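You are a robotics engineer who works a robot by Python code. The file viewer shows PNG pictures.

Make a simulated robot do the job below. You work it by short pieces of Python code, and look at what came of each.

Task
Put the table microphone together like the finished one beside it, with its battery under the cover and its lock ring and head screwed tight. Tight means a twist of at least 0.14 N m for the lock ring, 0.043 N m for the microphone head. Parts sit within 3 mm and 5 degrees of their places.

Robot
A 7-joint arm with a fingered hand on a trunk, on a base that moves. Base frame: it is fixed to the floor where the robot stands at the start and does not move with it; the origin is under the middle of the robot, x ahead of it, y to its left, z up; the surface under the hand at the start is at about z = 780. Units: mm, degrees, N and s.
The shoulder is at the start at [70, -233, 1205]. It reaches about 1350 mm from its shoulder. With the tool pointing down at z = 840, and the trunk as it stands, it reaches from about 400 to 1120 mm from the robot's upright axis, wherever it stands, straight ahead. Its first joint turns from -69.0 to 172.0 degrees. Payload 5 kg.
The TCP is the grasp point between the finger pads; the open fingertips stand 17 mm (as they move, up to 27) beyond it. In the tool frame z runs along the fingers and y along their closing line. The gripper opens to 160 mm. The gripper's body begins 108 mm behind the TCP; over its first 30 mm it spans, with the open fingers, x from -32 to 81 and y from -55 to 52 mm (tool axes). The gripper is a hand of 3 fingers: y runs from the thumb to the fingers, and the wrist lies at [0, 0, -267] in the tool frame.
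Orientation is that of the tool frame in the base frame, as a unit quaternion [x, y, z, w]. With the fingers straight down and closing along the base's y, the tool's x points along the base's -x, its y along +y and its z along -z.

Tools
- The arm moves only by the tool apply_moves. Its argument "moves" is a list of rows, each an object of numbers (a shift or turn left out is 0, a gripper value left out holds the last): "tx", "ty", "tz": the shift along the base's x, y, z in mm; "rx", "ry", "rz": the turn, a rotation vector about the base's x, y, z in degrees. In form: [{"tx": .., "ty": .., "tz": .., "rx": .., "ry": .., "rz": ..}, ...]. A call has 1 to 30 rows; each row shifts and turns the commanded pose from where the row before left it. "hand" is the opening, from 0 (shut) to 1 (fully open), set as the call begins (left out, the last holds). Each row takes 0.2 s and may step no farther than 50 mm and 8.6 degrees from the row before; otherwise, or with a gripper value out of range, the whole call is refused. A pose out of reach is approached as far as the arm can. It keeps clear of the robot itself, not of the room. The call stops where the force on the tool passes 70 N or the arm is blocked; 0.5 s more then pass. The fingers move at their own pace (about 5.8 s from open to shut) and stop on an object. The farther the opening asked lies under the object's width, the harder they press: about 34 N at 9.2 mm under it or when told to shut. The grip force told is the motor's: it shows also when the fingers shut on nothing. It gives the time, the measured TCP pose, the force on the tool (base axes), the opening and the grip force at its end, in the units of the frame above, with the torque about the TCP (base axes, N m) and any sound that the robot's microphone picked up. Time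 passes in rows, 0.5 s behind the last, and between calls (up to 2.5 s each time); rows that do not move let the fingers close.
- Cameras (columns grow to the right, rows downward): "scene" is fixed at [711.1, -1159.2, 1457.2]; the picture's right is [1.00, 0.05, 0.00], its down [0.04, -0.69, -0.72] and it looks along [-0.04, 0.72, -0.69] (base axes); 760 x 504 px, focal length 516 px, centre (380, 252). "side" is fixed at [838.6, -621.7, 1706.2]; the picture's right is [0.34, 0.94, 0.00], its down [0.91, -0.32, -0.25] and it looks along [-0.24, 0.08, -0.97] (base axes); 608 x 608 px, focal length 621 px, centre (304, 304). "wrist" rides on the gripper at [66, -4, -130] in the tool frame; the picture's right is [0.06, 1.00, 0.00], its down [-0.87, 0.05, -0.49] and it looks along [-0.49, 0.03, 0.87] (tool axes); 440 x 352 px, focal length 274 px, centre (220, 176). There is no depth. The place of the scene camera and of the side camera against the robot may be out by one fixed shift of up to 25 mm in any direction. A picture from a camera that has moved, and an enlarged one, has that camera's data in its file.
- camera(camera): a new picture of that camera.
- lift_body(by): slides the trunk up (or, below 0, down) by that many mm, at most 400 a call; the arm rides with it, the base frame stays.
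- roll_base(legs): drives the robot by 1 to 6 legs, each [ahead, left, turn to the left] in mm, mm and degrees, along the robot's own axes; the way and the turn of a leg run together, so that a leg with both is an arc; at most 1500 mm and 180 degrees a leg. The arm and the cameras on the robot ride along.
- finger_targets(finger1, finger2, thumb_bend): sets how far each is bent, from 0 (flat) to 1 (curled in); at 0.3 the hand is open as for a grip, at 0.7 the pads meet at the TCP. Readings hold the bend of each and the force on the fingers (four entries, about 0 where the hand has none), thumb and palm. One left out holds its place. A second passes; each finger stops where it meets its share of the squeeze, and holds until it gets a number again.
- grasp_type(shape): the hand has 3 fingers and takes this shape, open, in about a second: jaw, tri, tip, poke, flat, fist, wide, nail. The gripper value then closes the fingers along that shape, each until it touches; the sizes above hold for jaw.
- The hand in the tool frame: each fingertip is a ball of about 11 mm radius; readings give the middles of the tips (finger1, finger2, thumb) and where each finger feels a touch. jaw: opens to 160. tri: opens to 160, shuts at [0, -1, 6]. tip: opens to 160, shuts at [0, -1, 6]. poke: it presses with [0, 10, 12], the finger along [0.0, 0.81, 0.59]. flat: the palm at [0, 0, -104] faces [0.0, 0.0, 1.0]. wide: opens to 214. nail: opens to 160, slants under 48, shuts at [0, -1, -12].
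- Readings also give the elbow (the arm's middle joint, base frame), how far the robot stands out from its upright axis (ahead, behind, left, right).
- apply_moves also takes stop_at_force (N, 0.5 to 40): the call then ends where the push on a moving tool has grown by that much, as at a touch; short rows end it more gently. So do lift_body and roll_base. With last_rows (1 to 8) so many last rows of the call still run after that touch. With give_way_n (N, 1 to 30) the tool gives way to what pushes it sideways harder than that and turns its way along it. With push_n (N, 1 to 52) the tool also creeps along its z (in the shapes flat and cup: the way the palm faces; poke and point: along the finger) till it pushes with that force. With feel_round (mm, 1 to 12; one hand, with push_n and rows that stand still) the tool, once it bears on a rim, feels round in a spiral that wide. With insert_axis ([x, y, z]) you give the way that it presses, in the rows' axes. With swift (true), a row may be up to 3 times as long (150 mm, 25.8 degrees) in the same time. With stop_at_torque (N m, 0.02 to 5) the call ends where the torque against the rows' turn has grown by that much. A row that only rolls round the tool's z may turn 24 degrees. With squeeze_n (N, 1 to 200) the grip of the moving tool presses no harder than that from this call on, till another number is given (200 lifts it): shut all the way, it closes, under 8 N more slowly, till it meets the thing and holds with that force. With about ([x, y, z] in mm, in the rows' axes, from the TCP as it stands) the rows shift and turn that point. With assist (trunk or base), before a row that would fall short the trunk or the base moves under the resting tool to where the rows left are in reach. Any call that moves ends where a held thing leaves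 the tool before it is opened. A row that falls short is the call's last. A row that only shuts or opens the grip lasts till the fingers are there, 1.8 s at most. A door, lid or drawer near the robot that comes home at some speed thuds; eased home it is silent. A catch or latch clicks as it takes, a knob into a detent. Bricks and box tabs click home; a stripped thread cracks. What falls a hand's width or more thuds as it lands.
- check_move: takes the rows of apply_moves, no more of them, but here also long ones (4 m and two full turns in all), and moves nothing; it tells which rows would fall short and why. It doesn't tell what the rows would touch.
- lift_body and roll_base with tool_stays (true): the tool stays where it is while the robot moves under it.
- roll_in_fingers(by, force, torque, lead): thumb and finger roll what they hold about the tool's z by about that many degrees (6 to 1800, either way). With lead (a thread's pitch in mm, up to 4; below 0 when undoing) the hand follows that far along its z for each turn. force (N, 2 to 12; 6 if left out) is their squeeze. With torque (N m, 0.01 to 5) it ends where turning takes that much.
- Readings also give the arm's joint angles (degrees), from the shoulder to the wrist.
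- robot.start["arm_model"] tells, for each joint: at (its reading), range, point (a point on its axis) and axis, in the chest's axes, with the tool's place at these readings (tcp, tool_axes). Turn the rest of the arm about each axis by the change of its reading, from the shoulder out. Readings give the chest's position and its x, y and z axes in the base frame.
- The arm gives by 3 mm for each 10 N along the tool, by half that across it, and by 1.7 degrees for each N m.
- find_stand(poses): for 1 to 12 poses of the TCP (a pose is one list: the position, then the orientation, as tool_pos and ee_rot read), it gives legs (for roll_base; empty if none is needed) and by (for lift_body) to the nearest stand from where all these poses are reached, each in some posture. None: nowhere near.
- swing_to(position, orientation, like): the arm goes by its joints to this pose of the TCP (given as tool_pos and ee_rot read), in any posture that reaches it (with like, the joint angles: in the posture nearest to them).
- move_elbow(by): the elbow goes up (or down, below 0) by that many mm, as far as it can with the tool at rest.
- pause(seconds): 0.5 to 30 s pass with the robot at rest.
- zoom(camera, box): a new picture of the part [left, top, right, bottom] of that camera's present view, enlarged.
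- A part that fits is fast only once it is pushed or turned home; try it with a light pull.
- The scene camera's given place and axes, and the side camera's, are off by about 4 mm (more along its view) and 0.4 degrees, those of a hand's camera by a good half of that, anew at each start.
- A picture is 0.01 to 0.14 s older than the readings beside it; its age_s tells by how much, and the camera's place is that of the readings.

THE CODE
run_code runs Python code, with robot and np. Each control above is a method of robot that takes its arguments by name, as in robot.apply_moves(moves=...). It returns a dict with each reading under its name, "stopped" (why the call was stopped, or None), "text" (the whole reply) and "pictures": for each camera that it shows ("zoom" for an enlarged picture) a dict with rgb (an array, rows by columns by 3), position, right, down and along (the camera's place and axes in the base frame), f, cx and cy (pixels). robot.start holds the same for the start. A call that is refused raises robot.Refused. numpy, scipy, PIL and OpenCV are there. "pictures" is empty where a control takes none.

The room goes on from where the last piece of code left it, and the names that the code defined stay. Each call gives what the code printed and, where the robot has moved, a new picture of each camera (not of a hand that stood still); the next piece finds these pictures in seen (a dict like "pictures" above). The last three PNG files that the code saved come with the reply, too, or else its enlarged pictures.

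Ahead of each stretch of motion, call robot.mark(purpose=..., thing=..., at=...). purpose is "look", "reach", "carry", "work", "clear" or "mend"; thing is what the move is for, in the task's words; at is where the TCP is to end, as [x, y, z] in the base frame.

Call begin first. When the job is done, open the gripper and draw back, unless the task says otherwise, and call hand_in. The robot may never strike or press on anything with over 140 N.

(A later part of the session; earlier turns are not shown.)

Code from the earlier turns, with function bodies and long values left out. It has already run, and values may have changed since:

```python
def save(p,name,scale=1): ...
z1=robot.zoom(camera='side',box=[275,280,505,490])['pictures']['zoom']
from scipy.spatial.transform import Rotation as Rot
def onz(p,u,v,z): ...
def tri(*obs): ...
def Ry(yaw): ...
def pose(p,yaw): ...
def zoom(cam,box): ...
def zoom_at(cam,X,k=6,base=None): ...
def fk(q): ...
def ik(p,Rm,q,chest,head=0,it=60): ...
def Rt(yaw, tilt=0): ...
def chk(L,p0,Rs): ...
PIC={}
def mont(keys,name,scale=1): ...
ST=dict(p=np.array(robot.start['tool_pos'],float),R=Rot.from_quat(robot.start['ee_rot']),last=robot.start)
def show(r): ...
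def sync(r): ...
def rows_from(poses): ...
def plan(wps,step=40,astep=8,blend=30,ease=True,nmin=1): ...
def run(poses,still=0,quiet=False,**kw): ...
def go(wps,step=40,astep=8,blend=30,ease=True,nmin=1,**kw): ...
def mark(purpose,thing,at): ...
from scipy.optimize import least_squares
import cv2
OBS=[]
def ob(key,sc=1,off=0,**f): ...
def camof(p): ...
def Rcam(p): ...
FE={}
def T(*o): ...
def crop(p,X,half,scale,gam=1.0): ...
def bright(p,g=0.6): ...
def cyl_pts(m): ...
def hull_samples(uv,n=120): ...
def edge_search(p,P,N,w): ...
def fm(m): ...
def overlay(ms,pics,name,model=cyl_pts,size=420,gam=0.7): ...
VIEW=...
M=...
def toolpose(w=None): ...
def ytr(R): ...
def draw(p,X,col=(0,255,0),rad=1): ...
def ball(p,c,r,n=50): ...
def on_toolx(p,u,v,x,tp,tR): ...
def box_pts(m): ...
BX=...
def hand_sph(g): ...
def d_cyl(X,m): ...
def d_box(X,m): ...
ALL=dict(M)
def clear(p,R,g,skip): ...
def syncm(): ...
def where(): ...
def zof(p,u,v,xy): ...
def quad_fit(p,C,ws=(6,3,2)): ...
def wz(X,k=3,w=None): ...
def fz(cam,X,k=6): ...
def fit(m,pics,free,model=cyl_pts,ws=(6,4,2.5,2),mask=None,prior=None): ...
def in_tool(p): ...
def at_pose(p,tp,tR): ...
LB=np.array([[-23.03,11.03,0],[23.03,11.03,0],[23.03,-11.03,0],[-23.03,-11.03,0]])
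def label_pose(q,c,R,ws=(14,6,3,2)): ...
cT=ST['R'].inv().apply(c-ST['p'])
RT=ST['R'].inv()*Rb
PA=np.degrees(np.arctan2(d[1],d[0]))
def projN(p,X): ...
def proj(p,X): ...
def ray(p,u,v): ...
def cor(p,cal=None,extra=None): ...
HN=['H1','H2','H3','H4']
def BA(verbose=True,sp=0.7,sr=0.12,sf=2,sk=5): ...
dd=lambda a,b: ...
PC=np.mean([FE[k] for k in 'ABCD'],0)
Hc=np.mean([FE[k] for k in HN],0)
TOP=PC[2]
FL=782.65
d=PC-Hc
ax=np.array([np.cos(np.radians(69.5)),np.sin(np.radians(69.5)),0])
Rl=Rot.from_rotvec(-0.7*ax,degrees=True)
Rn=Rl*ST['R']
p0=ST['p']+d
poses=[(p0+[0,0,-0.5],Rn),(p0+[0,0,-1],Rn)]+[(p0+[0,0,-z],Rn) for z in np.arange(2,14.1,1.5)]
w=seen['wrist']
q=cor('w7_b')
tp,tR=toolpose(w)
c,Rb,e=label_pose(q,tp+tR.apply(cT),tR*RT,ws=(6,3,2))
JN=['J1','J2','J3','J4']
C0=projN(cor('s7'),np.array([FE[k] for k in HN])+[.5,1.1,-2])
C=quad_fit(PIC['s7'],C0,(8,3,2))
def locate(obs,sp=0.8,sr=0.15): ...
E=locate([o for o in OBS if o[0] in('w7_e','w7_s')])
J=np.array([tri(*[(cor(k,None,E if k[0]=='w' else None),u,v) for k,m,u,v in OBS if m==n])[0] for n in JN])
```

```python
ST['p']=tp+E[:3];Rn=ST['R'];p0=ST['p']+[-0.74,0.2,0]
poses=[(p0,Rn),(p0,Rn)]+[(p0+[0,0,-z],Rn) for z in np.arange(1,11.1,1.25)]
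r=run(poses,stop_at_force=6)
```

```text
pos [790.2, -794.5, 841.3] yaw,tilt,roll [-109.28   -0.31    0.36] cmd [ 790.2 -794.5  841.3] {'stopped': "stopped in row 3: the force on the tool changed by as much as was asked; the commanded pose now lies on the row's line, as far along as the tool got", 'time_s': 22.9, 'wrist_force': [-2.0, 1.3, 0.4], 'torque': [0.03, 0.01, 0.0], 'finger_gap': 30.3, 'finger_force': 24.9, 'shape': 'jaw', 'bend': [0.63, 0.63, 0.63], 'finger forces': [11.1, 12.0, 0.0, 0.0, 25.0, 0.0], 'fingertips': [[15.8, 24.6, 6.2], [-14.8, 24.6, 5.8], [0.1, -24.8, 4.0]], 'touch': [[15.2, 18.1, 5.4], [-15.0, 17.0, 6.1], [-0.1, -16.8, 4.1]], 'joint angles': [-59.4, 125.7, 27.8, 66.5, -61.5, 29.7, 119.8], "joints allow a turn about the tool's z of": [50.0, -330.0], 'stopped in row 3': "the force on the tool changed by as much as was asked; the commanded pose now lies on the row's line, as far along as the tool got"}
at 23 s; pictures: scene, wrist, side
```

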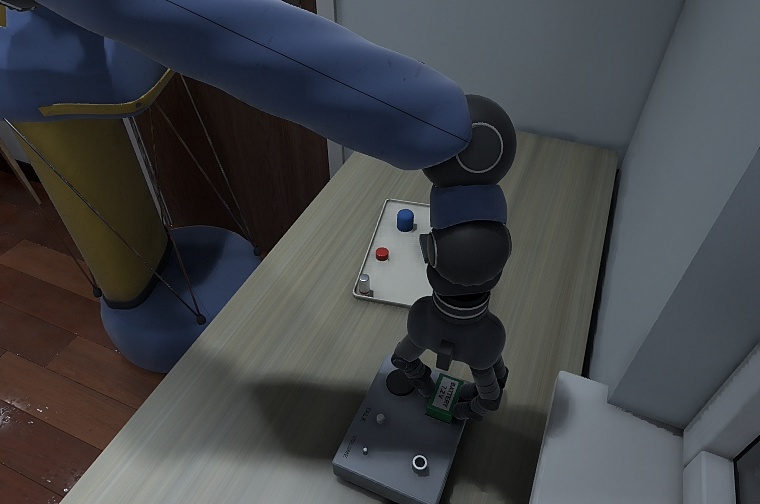

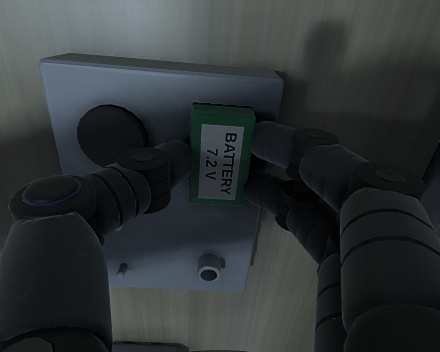

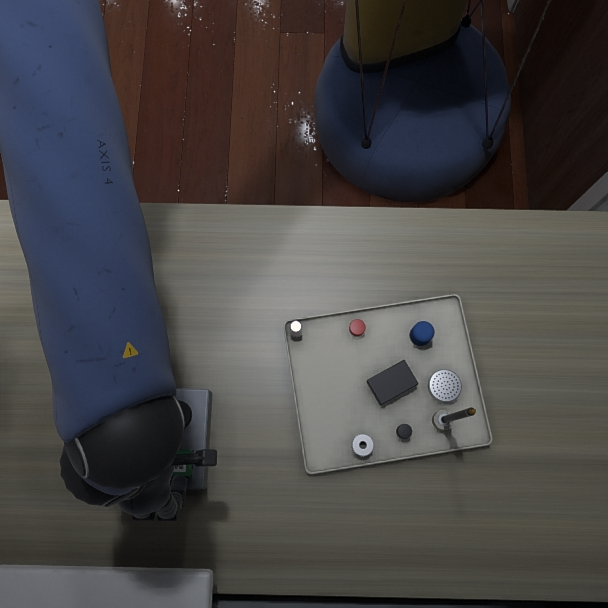

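```python
def track(pa,pb,uv,half=14,srch=30):
    # follow a patch from picture pa into pb (same camera, same enlargement)
    ga,gb=[cv2.cvtColor(p['rgb'],cv2.COLOR_RGB2GRAY).astype(np.float32) for p in(pa,pb)]
    g0=np.array(uv)+[pb['cx']-pa['cx'],pb['cy']-pa['cy']]
    t=cv2.getRectSubPix(ga,(2*half+1,)*2,(uv[0]-.5,uv[1]-.5));s=cv2.getRectSubPix(gb,(2*(half+srch)+1,)*2,(g0[0]-.5,g0[1]-.5))
    m=cv2.matchTemplate(s,t,cv2.TM_CCOEFF_NORMED);j,i=np.unravel_index(m[1:-1,1:-1].argmax(),(m.shape[0]-2,)*2);i+=1;j+=1
    sub=lambda a,b,c:0.5*(a-c)/(a-2*b+c)
    return g0+[i-srch+sub(*m[j,i-1:i+2]),j-srch+sub(*m[j-1:j+2,i])]
def batt_state(tag):
    w=robot.camera(camera='wrist')['pictures']['wrist'];tp,tR=toolpose(w)
    PIC[tag+'_b']=wz(tp-[0,0,12],2.6,w);PIC[tag+'_s']=wz((FE['socket']+FE['vol'])/2,3,w);PIC[tag+'_e']=wz((FE['B']+FE['C'])/2,5.5,w);PIC[tag+'_c']=fz('scene',tp-[8,25,15])
    E=locate([(tag+k[2:],n,*track(PIC[k],PIC[tag+k[2:]],(u,v),half=8 if n in 'BC' else 30)) for k,n,u,v in OBS if k in('w7_e','w7_s')])
    q=cor(tag+'_b',None,E);c,Rb,e=label_pose(q,tp+E[:3]+tR.apply(cT),tR*RT,ws=(8,3,2))
    C=quad_fit(PIC[tag+'_c'],projN(cor(tag+'_c'),Rb.apply(LB)+c-[0,0,.8]),(8,3,2))
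    J=np.array([tri((q,*a),(cor(tag+'_c'),*b))[0] for a,b in zip(projN(q,Rb.apply(LB)+c),C)])
    print('label-pocket',J.mean(0)-PC,J[:,2],Rb.as_euler('ZYX',degrees=True),'tool',tp+E[:3])
    mont([bright(PIC[tag+'_e'],.5),bright(PIC[tag+'_c'],.5)],'a.png',1.3);return tp+E[:3]
pt=batt_state('w8')
```

```text
locate [-0.54 -0.58 -1.6  -0.37  0.01 -0.02] res [ 0.59  0.65 -0.44 -0.93 -0.24  0.78 -0.02 -0.37]
label-pocket [ 0.24 -0.13 20.95] [837.44 837.42 837.58 837.64] [-110.3    -0.09   -0.48] tool [ 789.86 -794.96  840.14]
at 23 s; pictures: a.png
```

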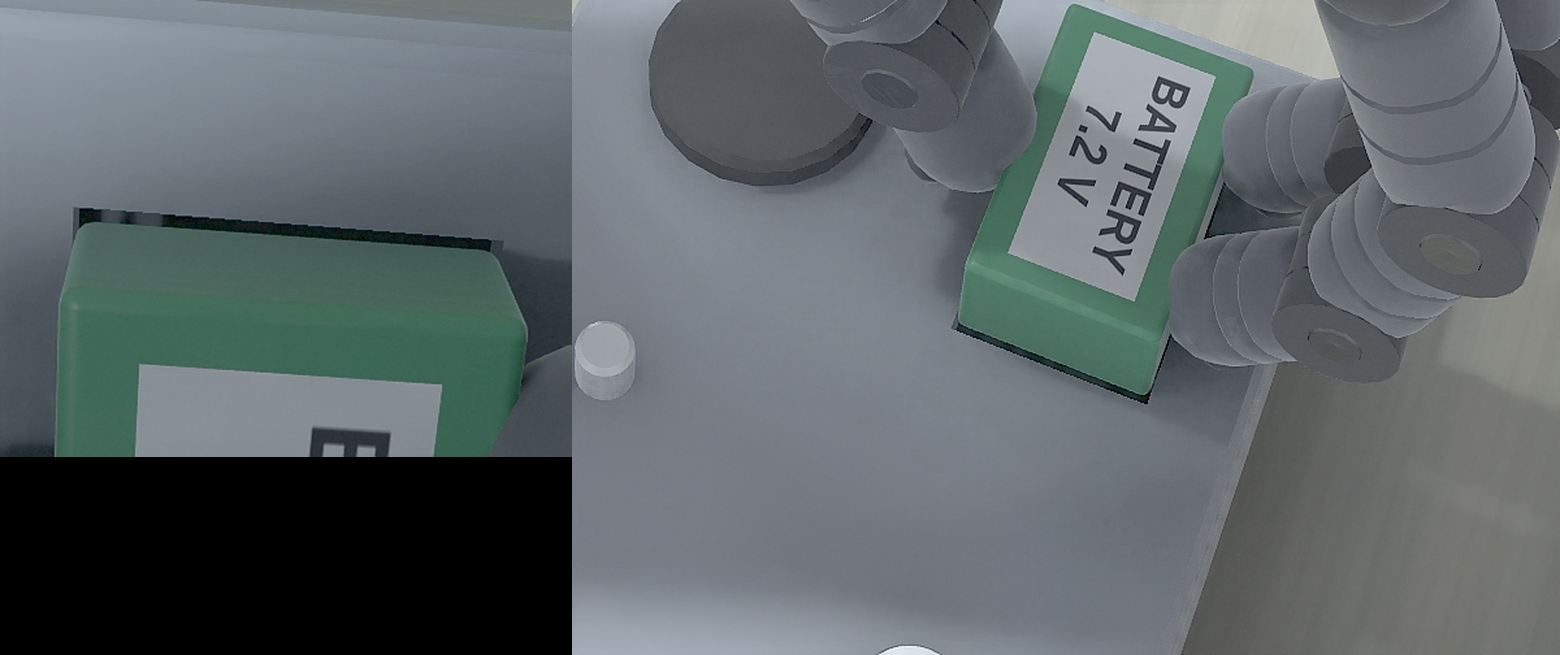

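```python
ST['p']=pt
mark('work','battery',pt-[0,0,8])
r=run([(pt+[-0.25,0.1,0],ST['R'])],quiet=True)
r=run([],still=10,push_n=15,feel_round=2);print(r['text'])
```

```text
pos [790.6, -794.3, 836.6] yaw,tilt,roll [-108.96    0.23   -0.87] cmd [ 790.6 -794.3  836.6] {'stopped': None, 'time_s': 40.4, 'wrist_force': [1.4, -0.7, 6.6], 'mean force': [0.31, 0.44, 4.77], 'torque': [-0.1, -0.08, 0.0], 'finger_gap': 31.1, 'finger_force': 24.8, 'shape': 'jaw', 'bend': [0.63, 0.63, 0.62], 'finger forces': [11.9, 15.9, 0.1, 0.1, 23.3, 0.0], 'fingertips': [[14.6, 25.4, 5.7], [-14.8, 24.6, 5.8], [0.1, -25.5, 3.9]], 'touch': [[15.7, 17.7, 5.0], [-15.0, 18.1, 7.4], [-1.0, -17.2, 4.0]], 'joint angles': [-60.5, 127.0, 27.0, 65.2, -61.5, 31.2, 119.3], "joints allow a turn about the tool's z of": [50.0, -330.0], 'the tool went since the first touch': [0.7, -0.3, -1.3]}
time_s: 40.4
tool_pos: [790.6, -794.3, 836.6]
ee_rot: [0.814, 0.581, -0.006, -0.005]
wrist_force: [1.4, -0.7, 6.6]
mean force: [0.31, 0.44, 4.77]
torque: [-0.1, -0.08, 0.0]
finger_gap: 31.1
finger_force: 24.8
shape: jaw
bend: [0.63, 0.63, 0.62]
finger forces: [11.9, 15.9, 0.1, 0.1, 23.3, 0.0]
fingertips: [[14.6, 25.4, 5.7], [-14.8, 24.6, 5.8], [0.1, -25.5, 3.9]]
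touch: [[15.7, 17.7, 5.0], [-15.0, 18.1, 7.4], [-1.0, -17.2, 4.0]]
joint angles: [-60.5, 127.0, 27.0, 65.2, -61.5, 31.2, 119.3]
elbow: [393.0, -668.6, 1349.3]
joints allow a turn about the tool's z of: [50.0, -330.0]
the tool went since the first touch: [0.7, -0.3, -1.3]
trunk travel left (down, up): [-595.0, 345.0]
robot x, y, heading: [0.0, -2.3, -0.0]
stands out: [871.0, 280.0, 280.0, 852.0]
chest position: [4.9, -6.3, 1204.7]
chest axes: [[1.0, -0.0001, -0.0039], [0.0001, 1.0, 0.0057], [0.0039, -0.0057, 1.0]]
at 40 s; pictures: scene, wrist, side
```

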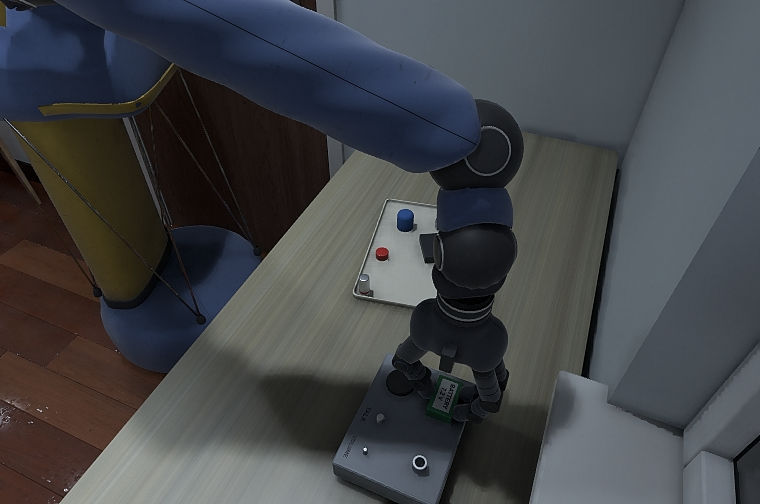

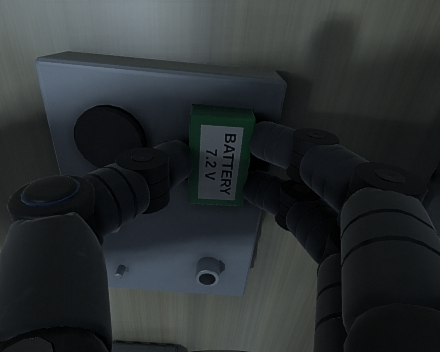

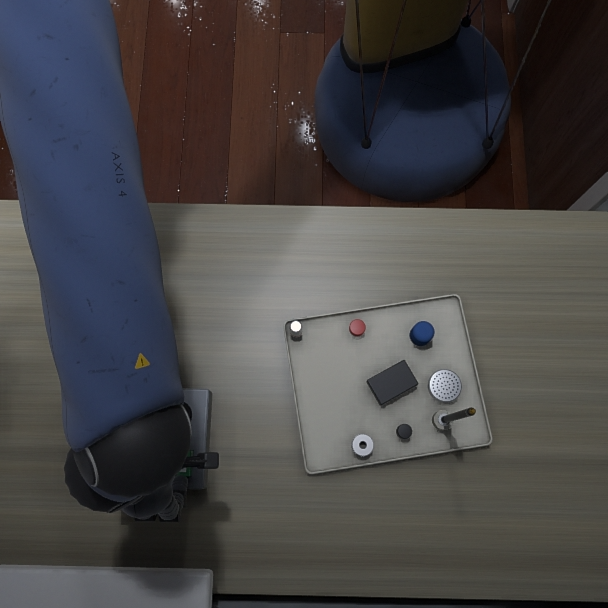

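```python
pt=batt_state('w9')
q=in_tool(PIC['w9_b']);c,Rb,e=label_pose(q,cT,RT,ws=(12,5,3,2));print('in tool',c,(Rb*RT.inv()).as_rotvec(degrees=True),e)
mont([bright(PIC['w9_b'],.5)],'b.png',2);mont([bright(PIC['w9_c'],.5)],'c.png',1.8)
```

```text
locate [ 0.54 -0.38 -2.15 -0.32  0.13 -0.06] res [ 0.7   0.92 -0.5  -1.06  0.3   0.47 -0.67 -0.42]
label-pocket [ 0.37 -0.33 16.75] [833.25 832.89 833.39 833.72] [-109.87    0.35   -1.59] tool [ 790.41 -795.23  835.41]
in tool [ 0.51 -0.04  2.  ] [-0.26  0.67 -0.05] 0.15254712455032404
at 40 s; pictures: a.png, b.png, c.png
```

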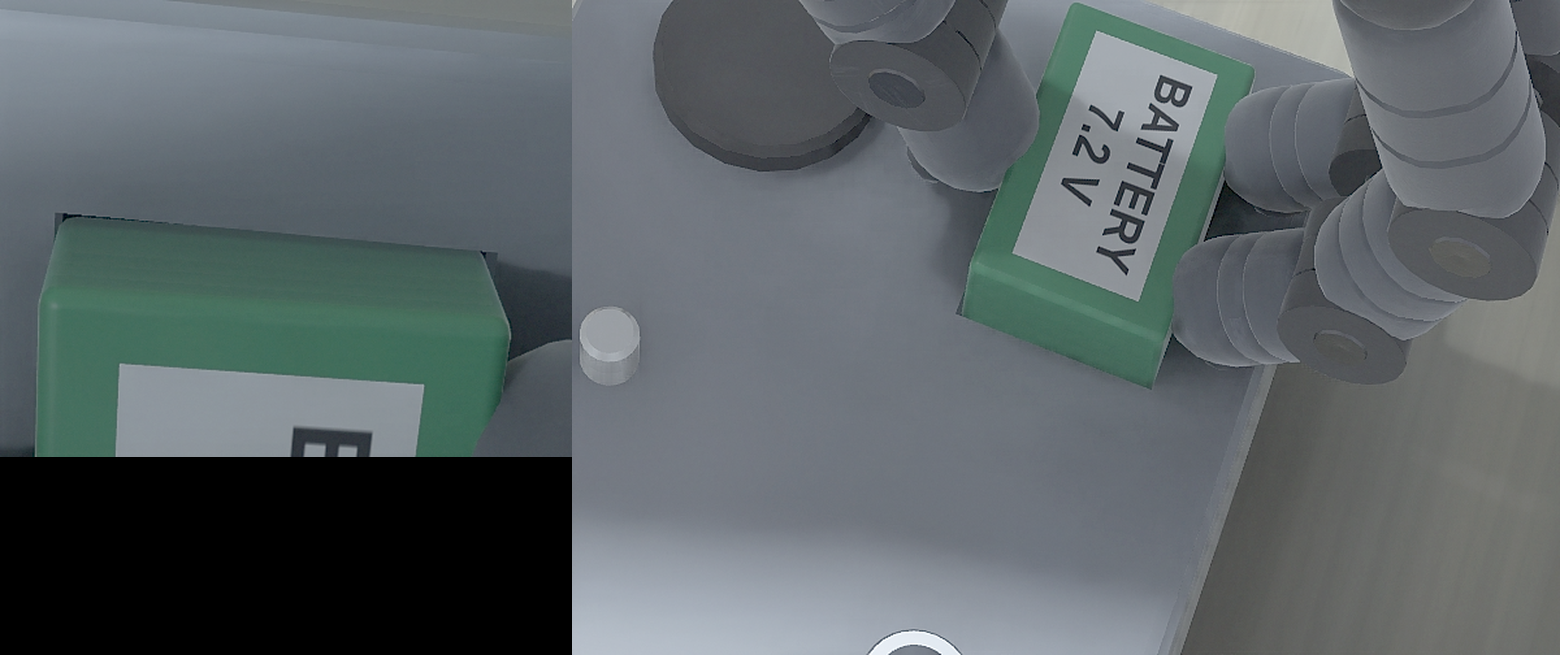

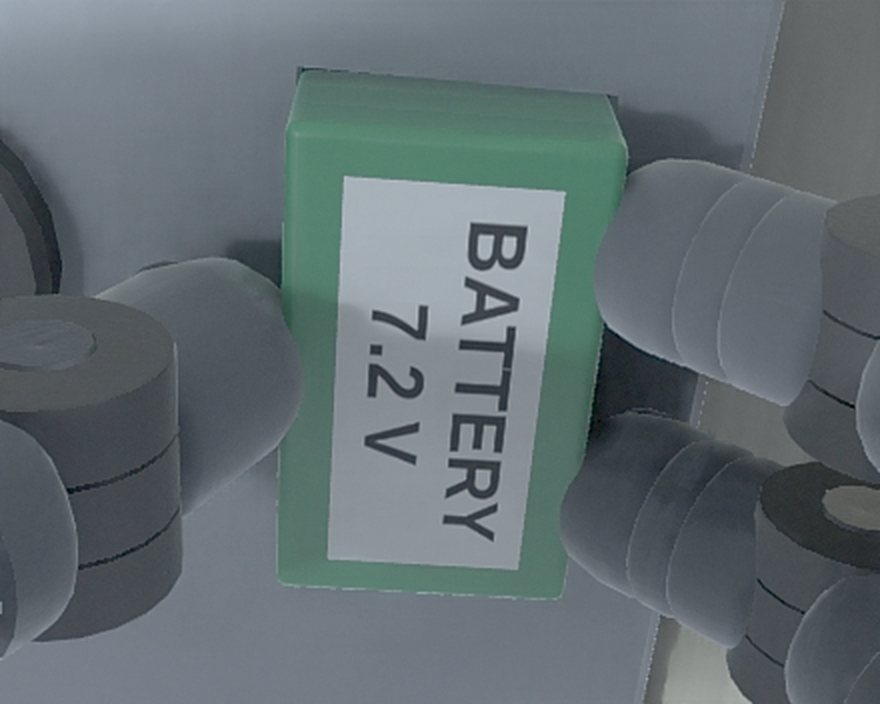

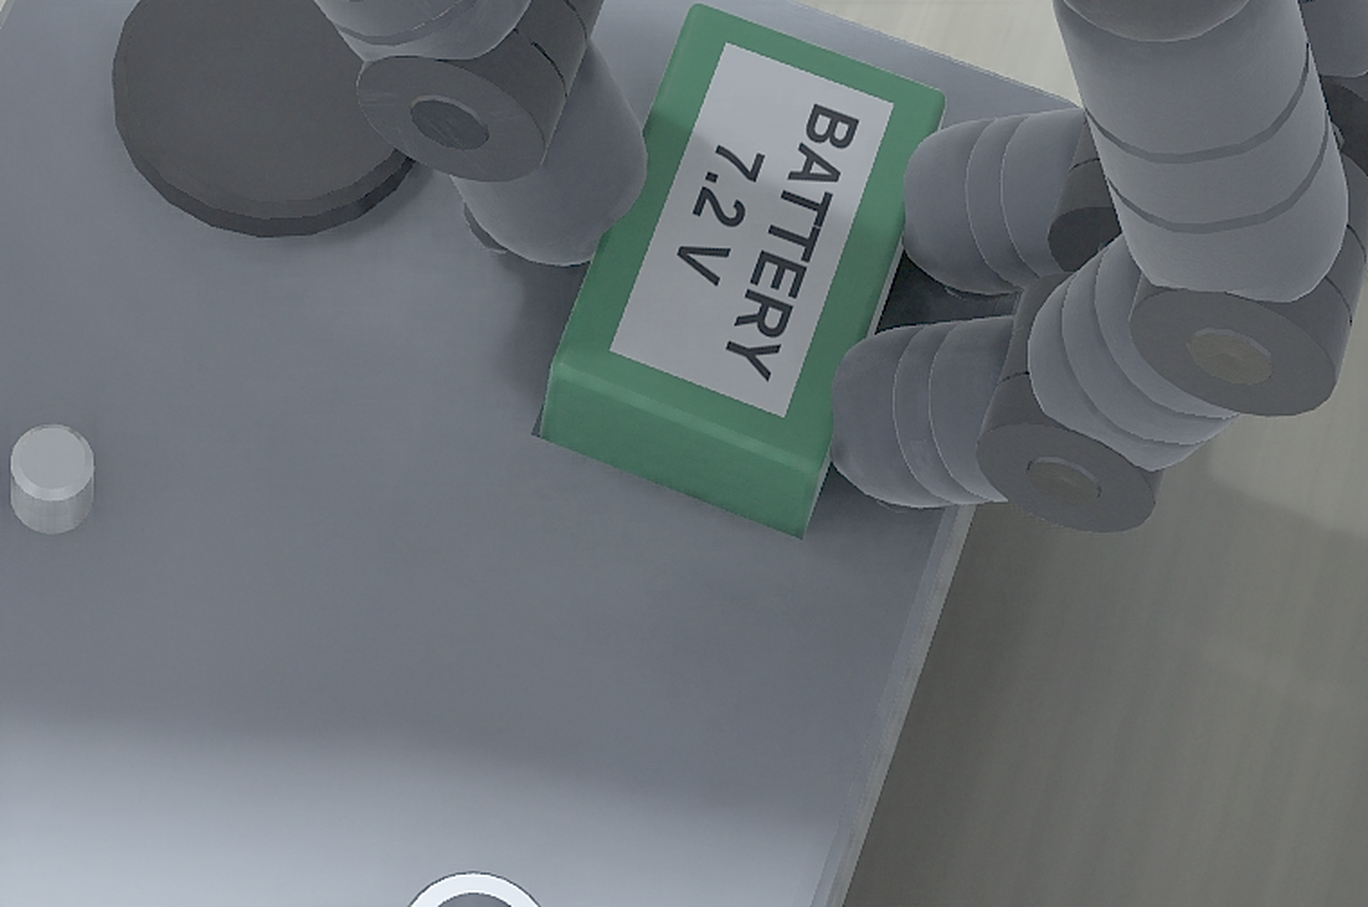

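```python
ST['p']=pt;Rn=Rt(PA-180)
mark('work','battery',[PC[0],PC[1],TOP+31])
r=run([(pt+[0,0,1],ST['R']),(pt+[0,0,2],ST['R']),(pt+[0,0,8],Rn),(pt+[0,0,16],Rn),(pt+[0,0,21],Rn)],hand=39/160)
r=run([],still=1,hand=2/160)
w=robot.camera(camera='wrist')['pictures']['wrist']
PIC['s10']=fz('scene',PC+[-8,-25,10]);mont([bright(PIC['s10'],.5)],'a.png',1.5)
```

```text
pos [788.7, -790.6, 853.7] yaw,tilt,roll [-110.46   -0.32   -0.06] cmd [ 790.41 -795.23  856.41] {'stopped': None, 'time_s': 41.9, 'wrist_force': [-0.1, -0.3, 0.3], 'torque': [0.02, -0.02, 0.01], 'finger_gap': 40.1, 'finger_force': 0.1, 'shape': 'jaw', 'bend': [0.61, 0.61, 0.6], 'finger forces': [0.1, 0.0, 0.0, 0.0, 0.0, 0.1], 'fingertips': [[15.5, 29.2, 6.6], [-14.8, 28.7, 6.6], [0.1, -31.4, 4.0]], 'joint angles': [-58.3, 126.1, 27.2, 66.6, -62.6, 30.4, 120.6], "joints allow a turn about the tool's z of": [60.0, -330.0]}
pos [789.5, -791.8, 856.0] yaw,tilt,roll [-110.46   -0.32   -0.06] cmd [ 790.41 -795.23  856.41] {'stopped': None, 'time_s': 44.0, 'wrist_force': [0.0, 1.0, -1.1], 'mean force': [0.05, -0.06, 0.07], 'torque': [0.0, 0.01, 0.0], 'finger_gap': 0.3, 'finger_force': 16.4, 'shape': 'jaw', 'bend': [0.72, 0.72, 0.71], 'finger forces': [0.0, 0.0, 0.1, 0.0, 0.1, 0.0], 'fingertips': [[14.7, 4.3, 4.1], [-14.6, 4.4, 4.7], [-0.9, -7.0, 2.9]], 'joint angles': [-58.2, 126.2, 27.2, 66.5, -62.6, 30.5, 120.5], "joints allow a turn about the tool's z of": [60.0, -330.0]}
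at 44 s; pictures: scene, wrist, side, a.png
```

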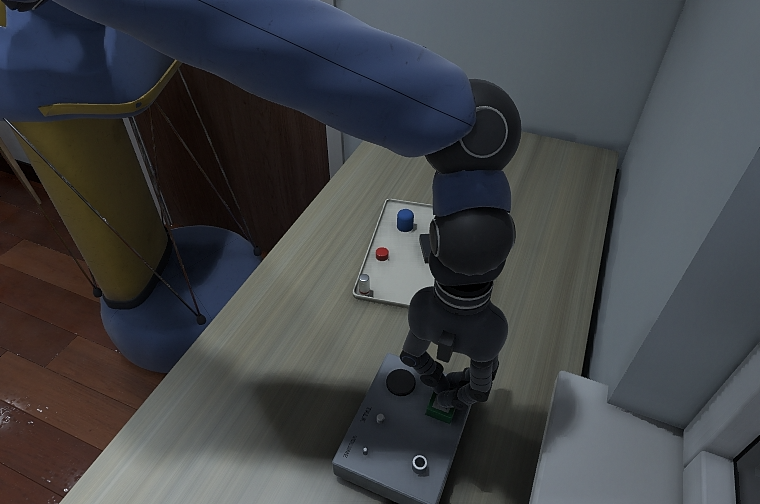

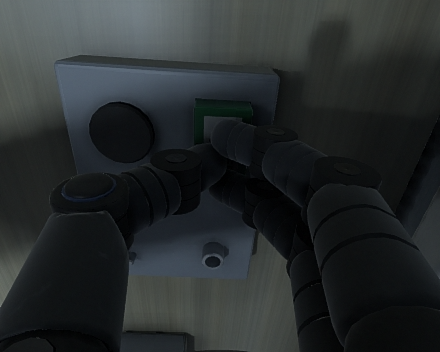

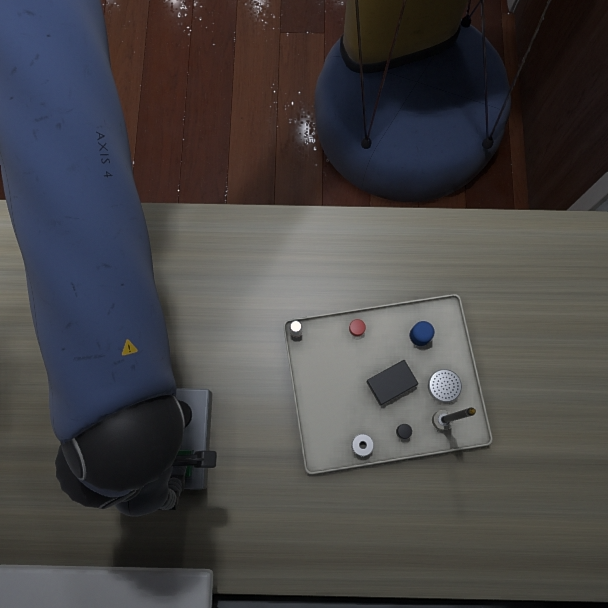

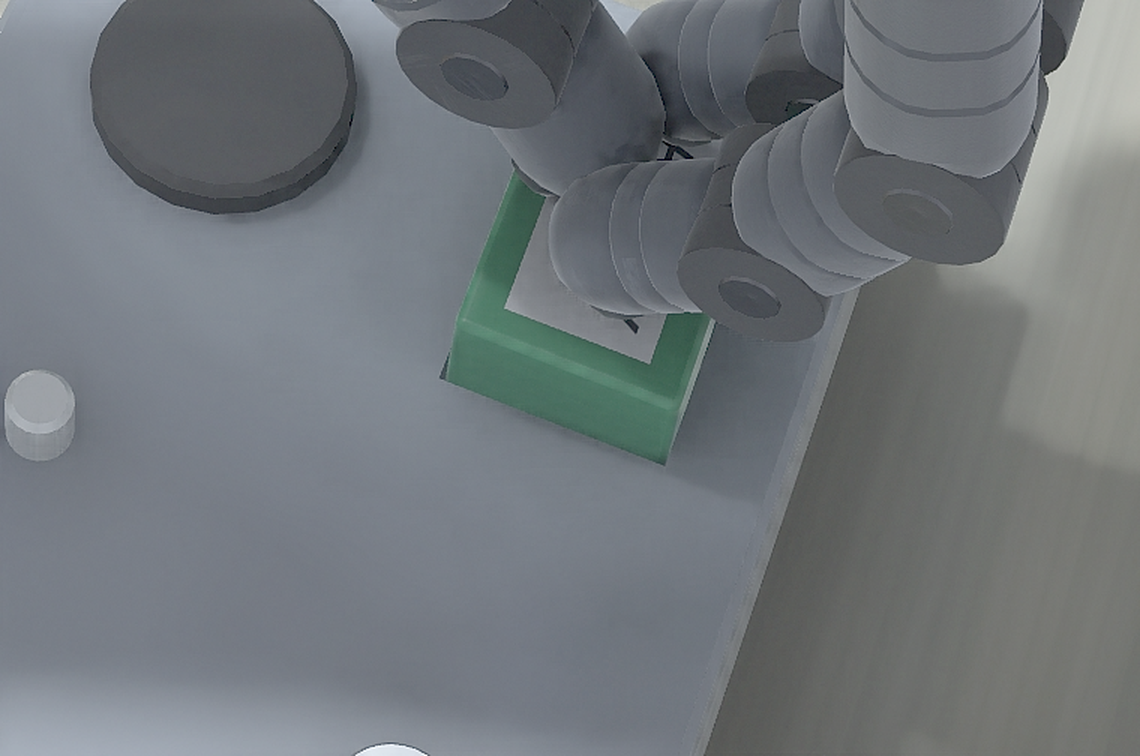

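```python
Lw=Rot.from_euler('z',PA-180,degrees=True).apply(LB)+PC
print('before',zof(cor('s10'),505/1.5,309/1.5,Lw[2])-TOP,zof(cor('s10'),650/1.5,364/1.5,Lw[1])-TOP)
ST['p']=np.array([789.4,-791.8,855.2]);p0=np.array([790.5,-794.5,854])
r=run([(p0-[0,0,z],Rn) for z in np.arange(0,18.1,1.5)],stop_at_force=20);print(r['text'])
PIC['s11']=fz('scene',PC+[-8,-25,10]);mont([bright(PIC['s11'],.5)],'a.png',1.5)
```

```text
before 15.810796540306796 16.106266163876853
pos [791.7, -795.5, 847.6] yaw,tilt,roll [-110.46   -0.25    0.04] cmd [ 791.7 -795.5  847.6] {'stopped': "stopped in row 13: the force on the tool changed by as much as was asked; the commanded pose now lies on the row's line, as far along as the tool got", 'time_s': 47.1, 'wrist_force': [1.8, -0.1, 2.9], 'torque': [-0.06, 0.02, 0.01], 'finger_gap': 0.3, 'finger_force': 24.8, 'shape': 'jaw', 'bend': [0.73, 0.73, 0.72], 'finger forces': [0.0, 0.0, 0.0, 0.0, 0.0, 0.1], 'fingertips': [[14.7, 4.3, 4.1], [-15.2, 2.5, 4.3], [0.9, -3.9, 2.0]], 'joint angles': [-59.2, 126.4, 27.2, 65.7, -61.8, 30.7, 120.4], "joints allow a turn about the tool's z of": [50.0, -330.0], 'heard': 'snap', 'stopped in row 13': "the force on the tool changed by as much as was asked; the commanded pose now lies on the row's line, as far along as the tool got"}
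time_s: 47.1
tool_pos: [791.7, -795.5, 847.6]
ee_rot: [0.821, 0.57, 0.002, -0.001]
wrist_force: [1.8, -0.1, 2.9]
torque: [-0.06, 0.02, 0.01]
finger_gap: 0.3
finger_force: 24.8
shape: jaw
bend: [0.73, 0.73, 0.72]
finger forces: [0.0, 0.0, 0.0, 0.0, 0.0, 0.1]
fingertips: [[14.7, 4.3, 4.1], [-15.2, 2.5, 4.3], [0.9, -3.9, 2.0]]
joint angles: [-59.2, 126.4, 27.2, 65.7, -61.8, 30.7, 120.4]
elbow: [385.1, -672.2, 1352.6]
joints allow a turn about the tool's z of: [50.0, -330.0]
trunk travel left (down, up): [-595.0, 345.0]
robot x, y, heading: [0.0, -2.3, -0.0]
stands out: [858.0, 280.0, 280.0, 855.0]
chest position: [4.7, -7.3, 1203.9]
chest axes: [[1.0, 0.0002, -0.0041], [-0.0001, 1.0, 0.006], [0.0041, -0.006, 1.0]]
heard: snap
stopped in row 13: the force on the tool changed by as much as was asked; the commanded pose now lies on the row's line, as far along as the tool got
at 47 s; pictures: scene, wrist, side, a.png
```

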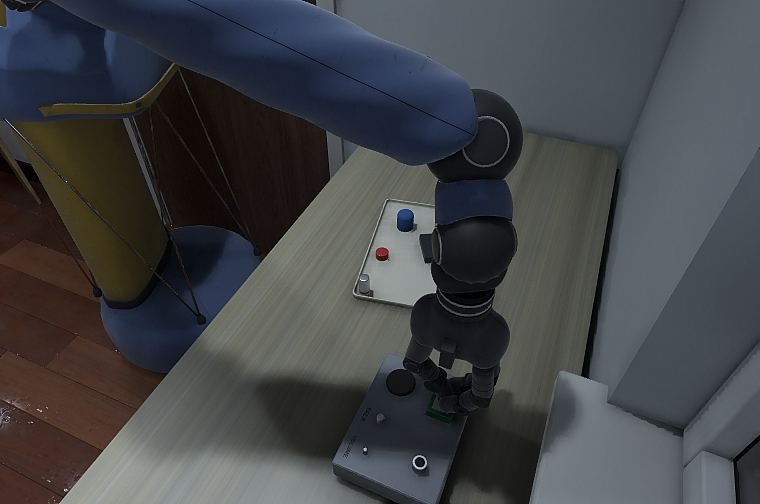

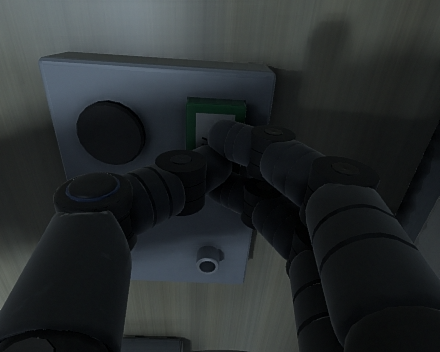

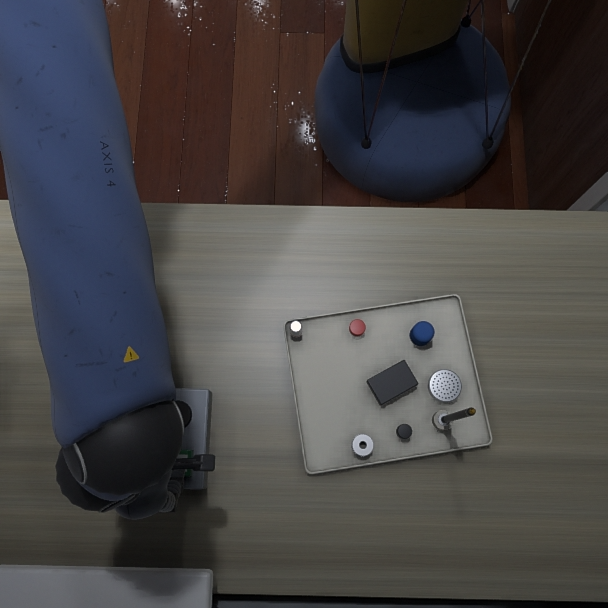

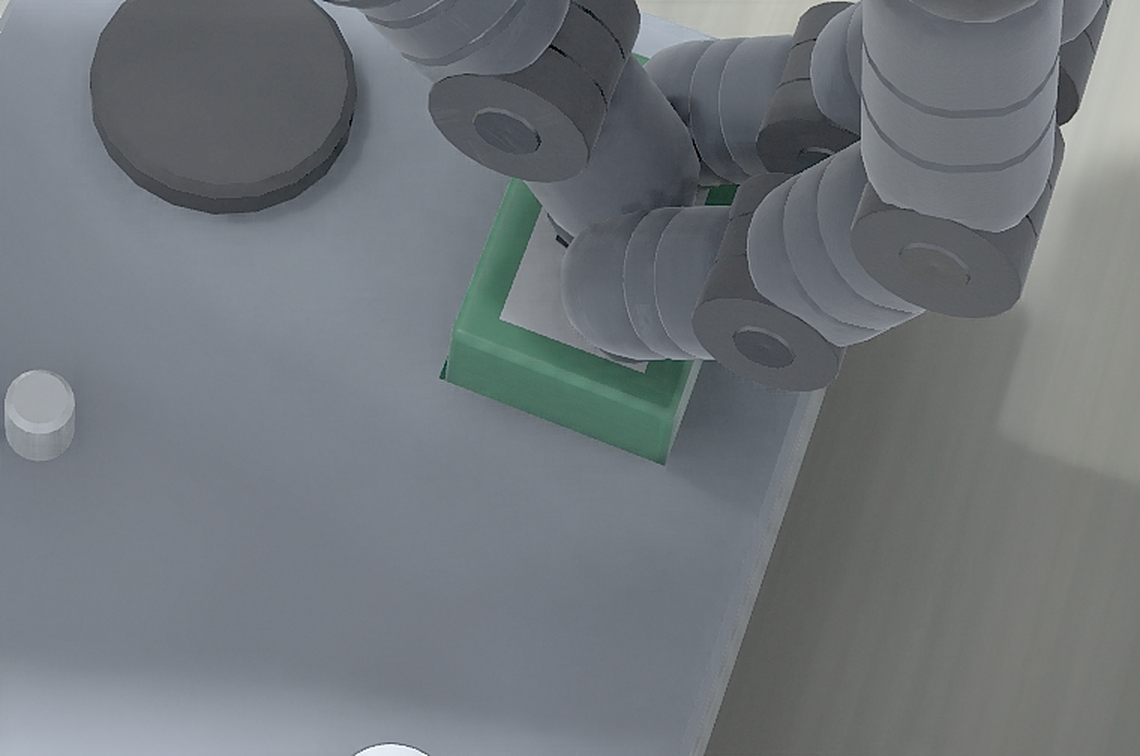

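```python
print('after',zof(cor('s11'),500/1.5,319/1.5,Lw[2])-TOP,zof(cor('s11'),644/1.5,373/1.5,Lw[1])-TOP)
for k in M:
    if k=='grille': M[k].update(x=FE['grille'][0],y=FE['grille'][1],h=11.1)
    M[k]=fit(M[k],VIEW[k],['x','y']+(['z'] if k!='knob' else []),ws=(4,3,2));print(k,fm(M[k]))
ALL.update(M);ALL.pop('batt')
p=np.array([790.9,-794.8,847.2]);ST['p']=p;ST['R']=Rn
m=M['red'];Rg=Rt(-90);g=np.array([m['x'],m['y'],0])-Rg.apply([0,3,0]);print(clear(g+[0,0,800.5],Rg,32,['red']))
mark('reach','talk button',g+[0,0,800.5])
r=go([(p+[0,0,40],Rn),(g+[0,0,875],Rg),(g+[0,0,820],Rg)],step=30,blend=30,hand=32/160)
w=robot.camera(camera='wrist')['pictures']['wrist'];where()
PIC['w12']=wz(g+[3,0,790],3,w);PIC['s12']=fz('scene',g+[0,0,800])
print(fm(fit(m,[at_pose(PIC['w12'],ST['p'],ST['R'])],['x','y'],ws=(14,6,3,2))));print(fm(fit(m,['s12'],['x','y'])))
mont([bright(PIC['w12']),bright(PIC['s12'])],'a.png',1.3)
```

```text
after 12.791599593794217 13.252111444947332
knob {'x': 855.19, 'y': -475.22, 'z': 782.7, 'r': 10.42, 'h': 17.01, 'f': 1, 'inl': 0.98, 'med': 0.23}
red {'x': 691.62, 'y': -485.35, 'z': 782.39, 'r': 11.92, 'h': 12.85, 'f': 1, 'inl': 0.99, 'med': 0.24}
head {'x': 665.62, 'y': -572.78, 'z': 782.22, 'r': 8.99, 'h': 36.24, 'f': 2, 'inl': 0.95, 'med': 0.21}
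ring {'x': 853.52, 'y': -537.95, 'z': 781.78, 'r': 14.55, 'h': 18.18, 'f': 0.5, 'inl': 0.94, 'med': 0.37}
grille {'x': 814.15, 'y': -395.19, 'z': 782.6, 'r': 23.85, 'h': 11.1, 'f': 2, 'inl': 0.9, 'med': 0.33}
blue {'x': 732.26, 'y': -399.97, 'z': 782.49, 'r': 15.94, 'h': 36.62, 'f': 9.08, 'inl': 1.0, 'med': 0.25}
(21, 'cover')
pos [687.5, -486.5, 819.0] yaw,tilt,roll [-89.84  -0.16  -0.32] cmd [ 688.62 -485.35  820.  ] {'stopped': None, 'time_s': 50.7, 'wrist_force': [0.2, -0.2, 0.7], 'torque': [0.01, 0.0, 0.02], 'finger_gap': 33.5, 'finger_force': 0.0, 'shape': 'jaw', 'bend': [0.62, 0.62, 0.62], 'finger forces': [0.0, 0.1, 0.1, 0.0, 0.0, 0.0], 'fingertips': [[15.9, 26.8, 5.7], [-15.7, 26.5, 5.3], [0.5, -28.2, 4.9]], 'joint angles': [-52.9, 125.4, 32.9, 108.7, -59.9, 11.5, 136.6], "joints allow a turn about the tool's z of": [40.0, -320.0]}
settled [ 687.66 -486.78  820.03] [-89.82   0.12  -0.29]
{'x': 693.12, 'y': -484.36, 'z': 782.39, 'r': 11.92, 'h': 12.85, 'f': 1, 'inl': 0.99, 'med': 0.25}
{'x': 691.63, 'y': -485.38, 'z': 782.39, 'r': 11.92, 'h': 12.85, 'f': 1, 'inl': 0.99, 'med': 0.23}
at 51 s; pictures: scene, wrist, side, a.png
```

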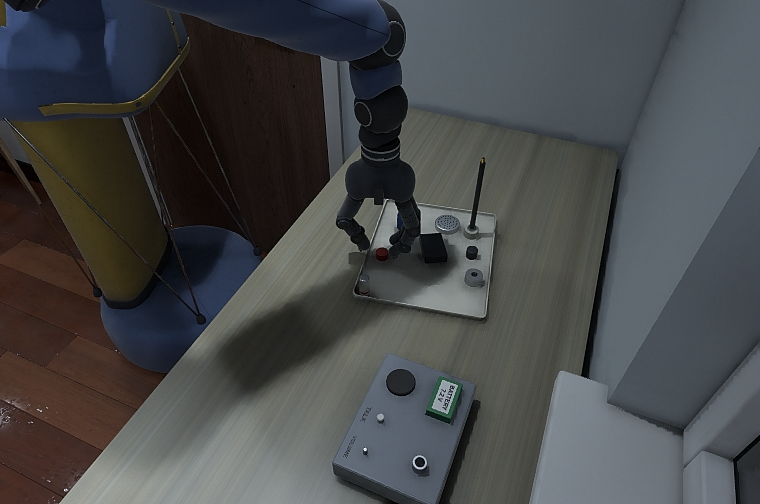

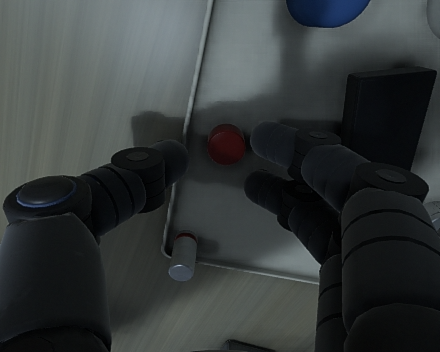

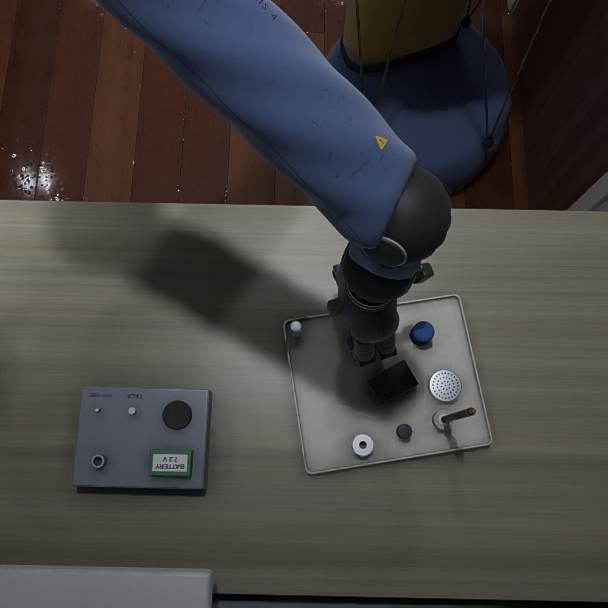

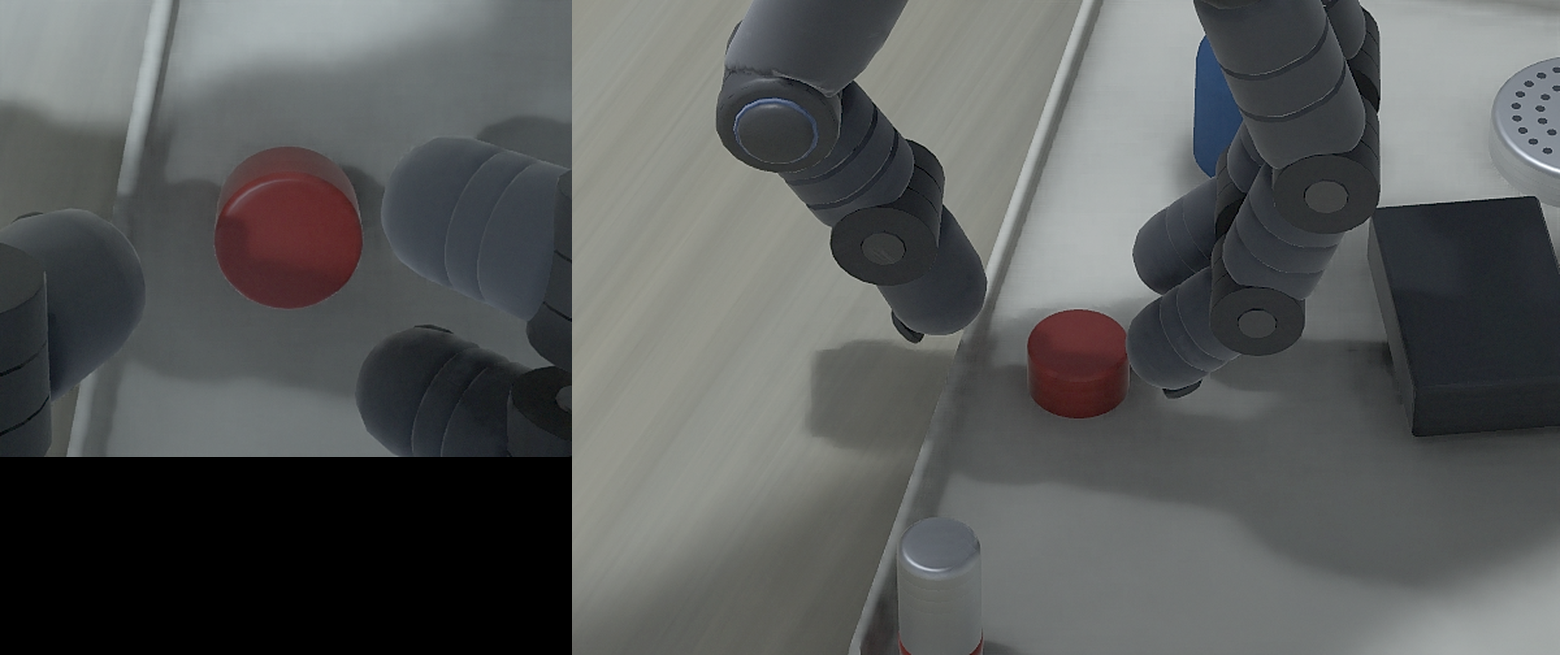

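```python
ALL.pop('rim')
zc=cor(z1)
RIM=[((40,132),(470,67)),((491,80),(572,445)),((560,462),(105,539)),((82,525),(25,155))]
for i,(a,b) in enumerate(RIM):
    ra,rb=onz(zc,*a,789),onz(zc,*b,789);d=rb-ra
    ALL['rim%d'%i]=dict(x=(ra[0]+rb[0])/2,y=(ra[1]+rb[1])/2,z=FL,l=np.linalg.norm(d)+12,w=3,h=6.5,a=np.degrees(np.arctan2(d[1],d[0])));print(fm(ALL['rim%d'%i]))
ALL['stem'].update(x=857.8,y=-417,z=FL);ALL['holder'].update(x=857.8,y=-417.3,z=FL)
ALL['cover']=BX['cover']=dict(x=785,y=-466.5,z=FL,l=63,w=40.8,h=16.3,a=100.3,f=1.2)
ST['p']=ST['p']-[1.3,1.1,0]
print([(y,)+clear(np.array([m['x'],m['y'],800.5])-Rt(y).apply([0,3,0]),Rt(y),29,['red']) for y in range(-70,11,10)])
```

```text
{'x': np.float64(669.43), 'y': np.float64(-453.97), 'z': 782.65, 'l': np.float64(259.93), 'w': 3, 'h': 6.5, 'a': np.float64(79.67)}
{'x': np.float64(803.63), 'y': np.float64(-342.46), 'z': 782.65, 'l': np.float64(217.35), 'w': 3, 'h': 6.5, 'a': np.float64(-10.53)}
{'x': np.float64(889.55), 'y': np.float64(-492.84), 'z': 782.65, 'l': np.float64(259.58), 'w': 3, 'h': 6.5, 'a': np.float64(-99.83)}
{'x': np.float64(757.32), 'y': np.float64(-606.1), 'z': 782.65, 'l': np.float64(215.82), 'w': 3, 'h': 6.5, 'a': np.float64(169.88)}
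[(-70, -6, 'rim0'), (-60, -5, 'rim0'), (-50, -2, 'rim0'), (-40, 1, 'rim0'), (-30, 5, 'rim0'), (-20, 5, 'rim0'), (-10, 1, 'rim0'), (0, -2, 'rim0'), (10, -4, 'rim0')]
at 51 s; pictures: none, as the robot has not moved
```

```python
def run(poses,still=0,quiet=False,**kw):
    poses=list(poses)
    poses+= [poses[-1] if poses else (ST['p'],ST['R'])]*still
    while poses:
        part,poses=poses[:30],poses[30:]
        r=robot.apply_moves(moves=rows_from(part),**kw)
        ST['p'],ST['R']=part[-1];ST['last']=r
        if r['stopped'] and "row's line" in r['stopped'] and 'stop_at_force' in kw:
            ST['p']=np.r_[ST['p'][:2],r['tool_pos'][2]]
        elif r['stopped'] or 'push_n' in kw or 'give_way_n' in kw: sync(r)
        if r['stopped']: break
    if not quiet: show(r)
    return r
def down(dz,step=1.5,**kw):
    n=int(np.ceil(abs(dz)/step));return run([(ST['p']-[0,0,dz*(i+1)/n],ST['R']) for i in range(n)],**kw)
Rg=Rt(-28);g=np.array([m['x'],m['y'],0])-Rg.apply([0,3,0])
mark('reach','talk button',g+[0,0,800.5])
r=go([(g+[0,0,811],Rg)],step=30)
r=down(13,2,stop_at_force=3)
w=robot.camera(camera='wrist')['pictures']['wrist'];where()
PIC['w13']=wz(g+[3,0,790],3,w);PIC['s13']=fz('scene',g+[0,0,800])
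print(fm(fit(m,[at_pose(PIC['w13'],ST['p'],ST['R'])],['x','y'],ws=(14,6,3,2))))
mont([bright(PIC['w13']),bright(PIC['s13'])],'a.png',1.3)
```

```text
pos [691.2, -487.5, 810.7] yaw,tilt,roll [-28.24  -0.69  -0.06] cmd [ 690.21 -488.    811.  ] {'stopped': None, 'time_s': 53.0, 'wrist_force': [0.4, 0.2, 0.1], 'torque': [0.02, -0.02, -0.03], 'finger_gap': 33.5, 'finger_force': 0.1, 'shape': 'jaw', 'bend': [0.62, 0.62, 0.62], 'finger forces': [0.0, 0.1, 0.0, 0.1, 0.1, 0.0], 'fingertips': [[15.9, 26.8, 5.7], [-15.7, 26.5, 5.3], [0.5, -28.2, 4.9]], 'joint angles': [-50.6, 129.2, 25.9, 108.2, -53.5, 13.6, 76.2], "joints allow a turn about the tool's z of": [100.0, -250.0]}
pos [690.7, -488.4, 802.6] yaw,tilt,roll [-28.35  -0.47  -0.  ] cmd [ 690.21 -488.    802.6 ] {'stopped': "stopped in row 6: the force on the tool changed by as much as was asked; the commanded pose now lies on the row's line, as far along as the tool got", 'time_s': 54.8, 'wrist_force': [0.1, -0.8, 0.3], 'torque': [0.01, -0.03, 0.0], 'finger_gap': 33.4, 'finger_force': 0.0, 'shape': 'jaw', 'bend': [0.62, 0.62, 0.62], 'finger forces': [0.0, 0.1, 0.1, 0.0, 0.1, 0.0], 'fingertips': [[15.9, 26.8, 5.7], [-15.7, 26.5, 5.3], [0.5, -28.2, 4.9]], 'joint angles': [-51.3, 129.3, 25.9, 108.1, -53.0, 13.1, 76.4], "joints allow a turn about the tool's z of": [100.0, -250.0], 'stopped in row 6': "the force on the tool changed by as much as was asked; the commanded pose now lies on the row's line, as far along as the tool got"}
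settled [ 692.99 -489.09  802.81] [-28.16  -0.52   0.05]
{'x': 691.17, 'y': -485.72, 'z': 782.39, 'r': 11.92, 'h': 12.85, 'f': 1, 'inl': 0.97, 'med': 0.25}
at 55 s; pictures: scene, wrist, side, a.png
```

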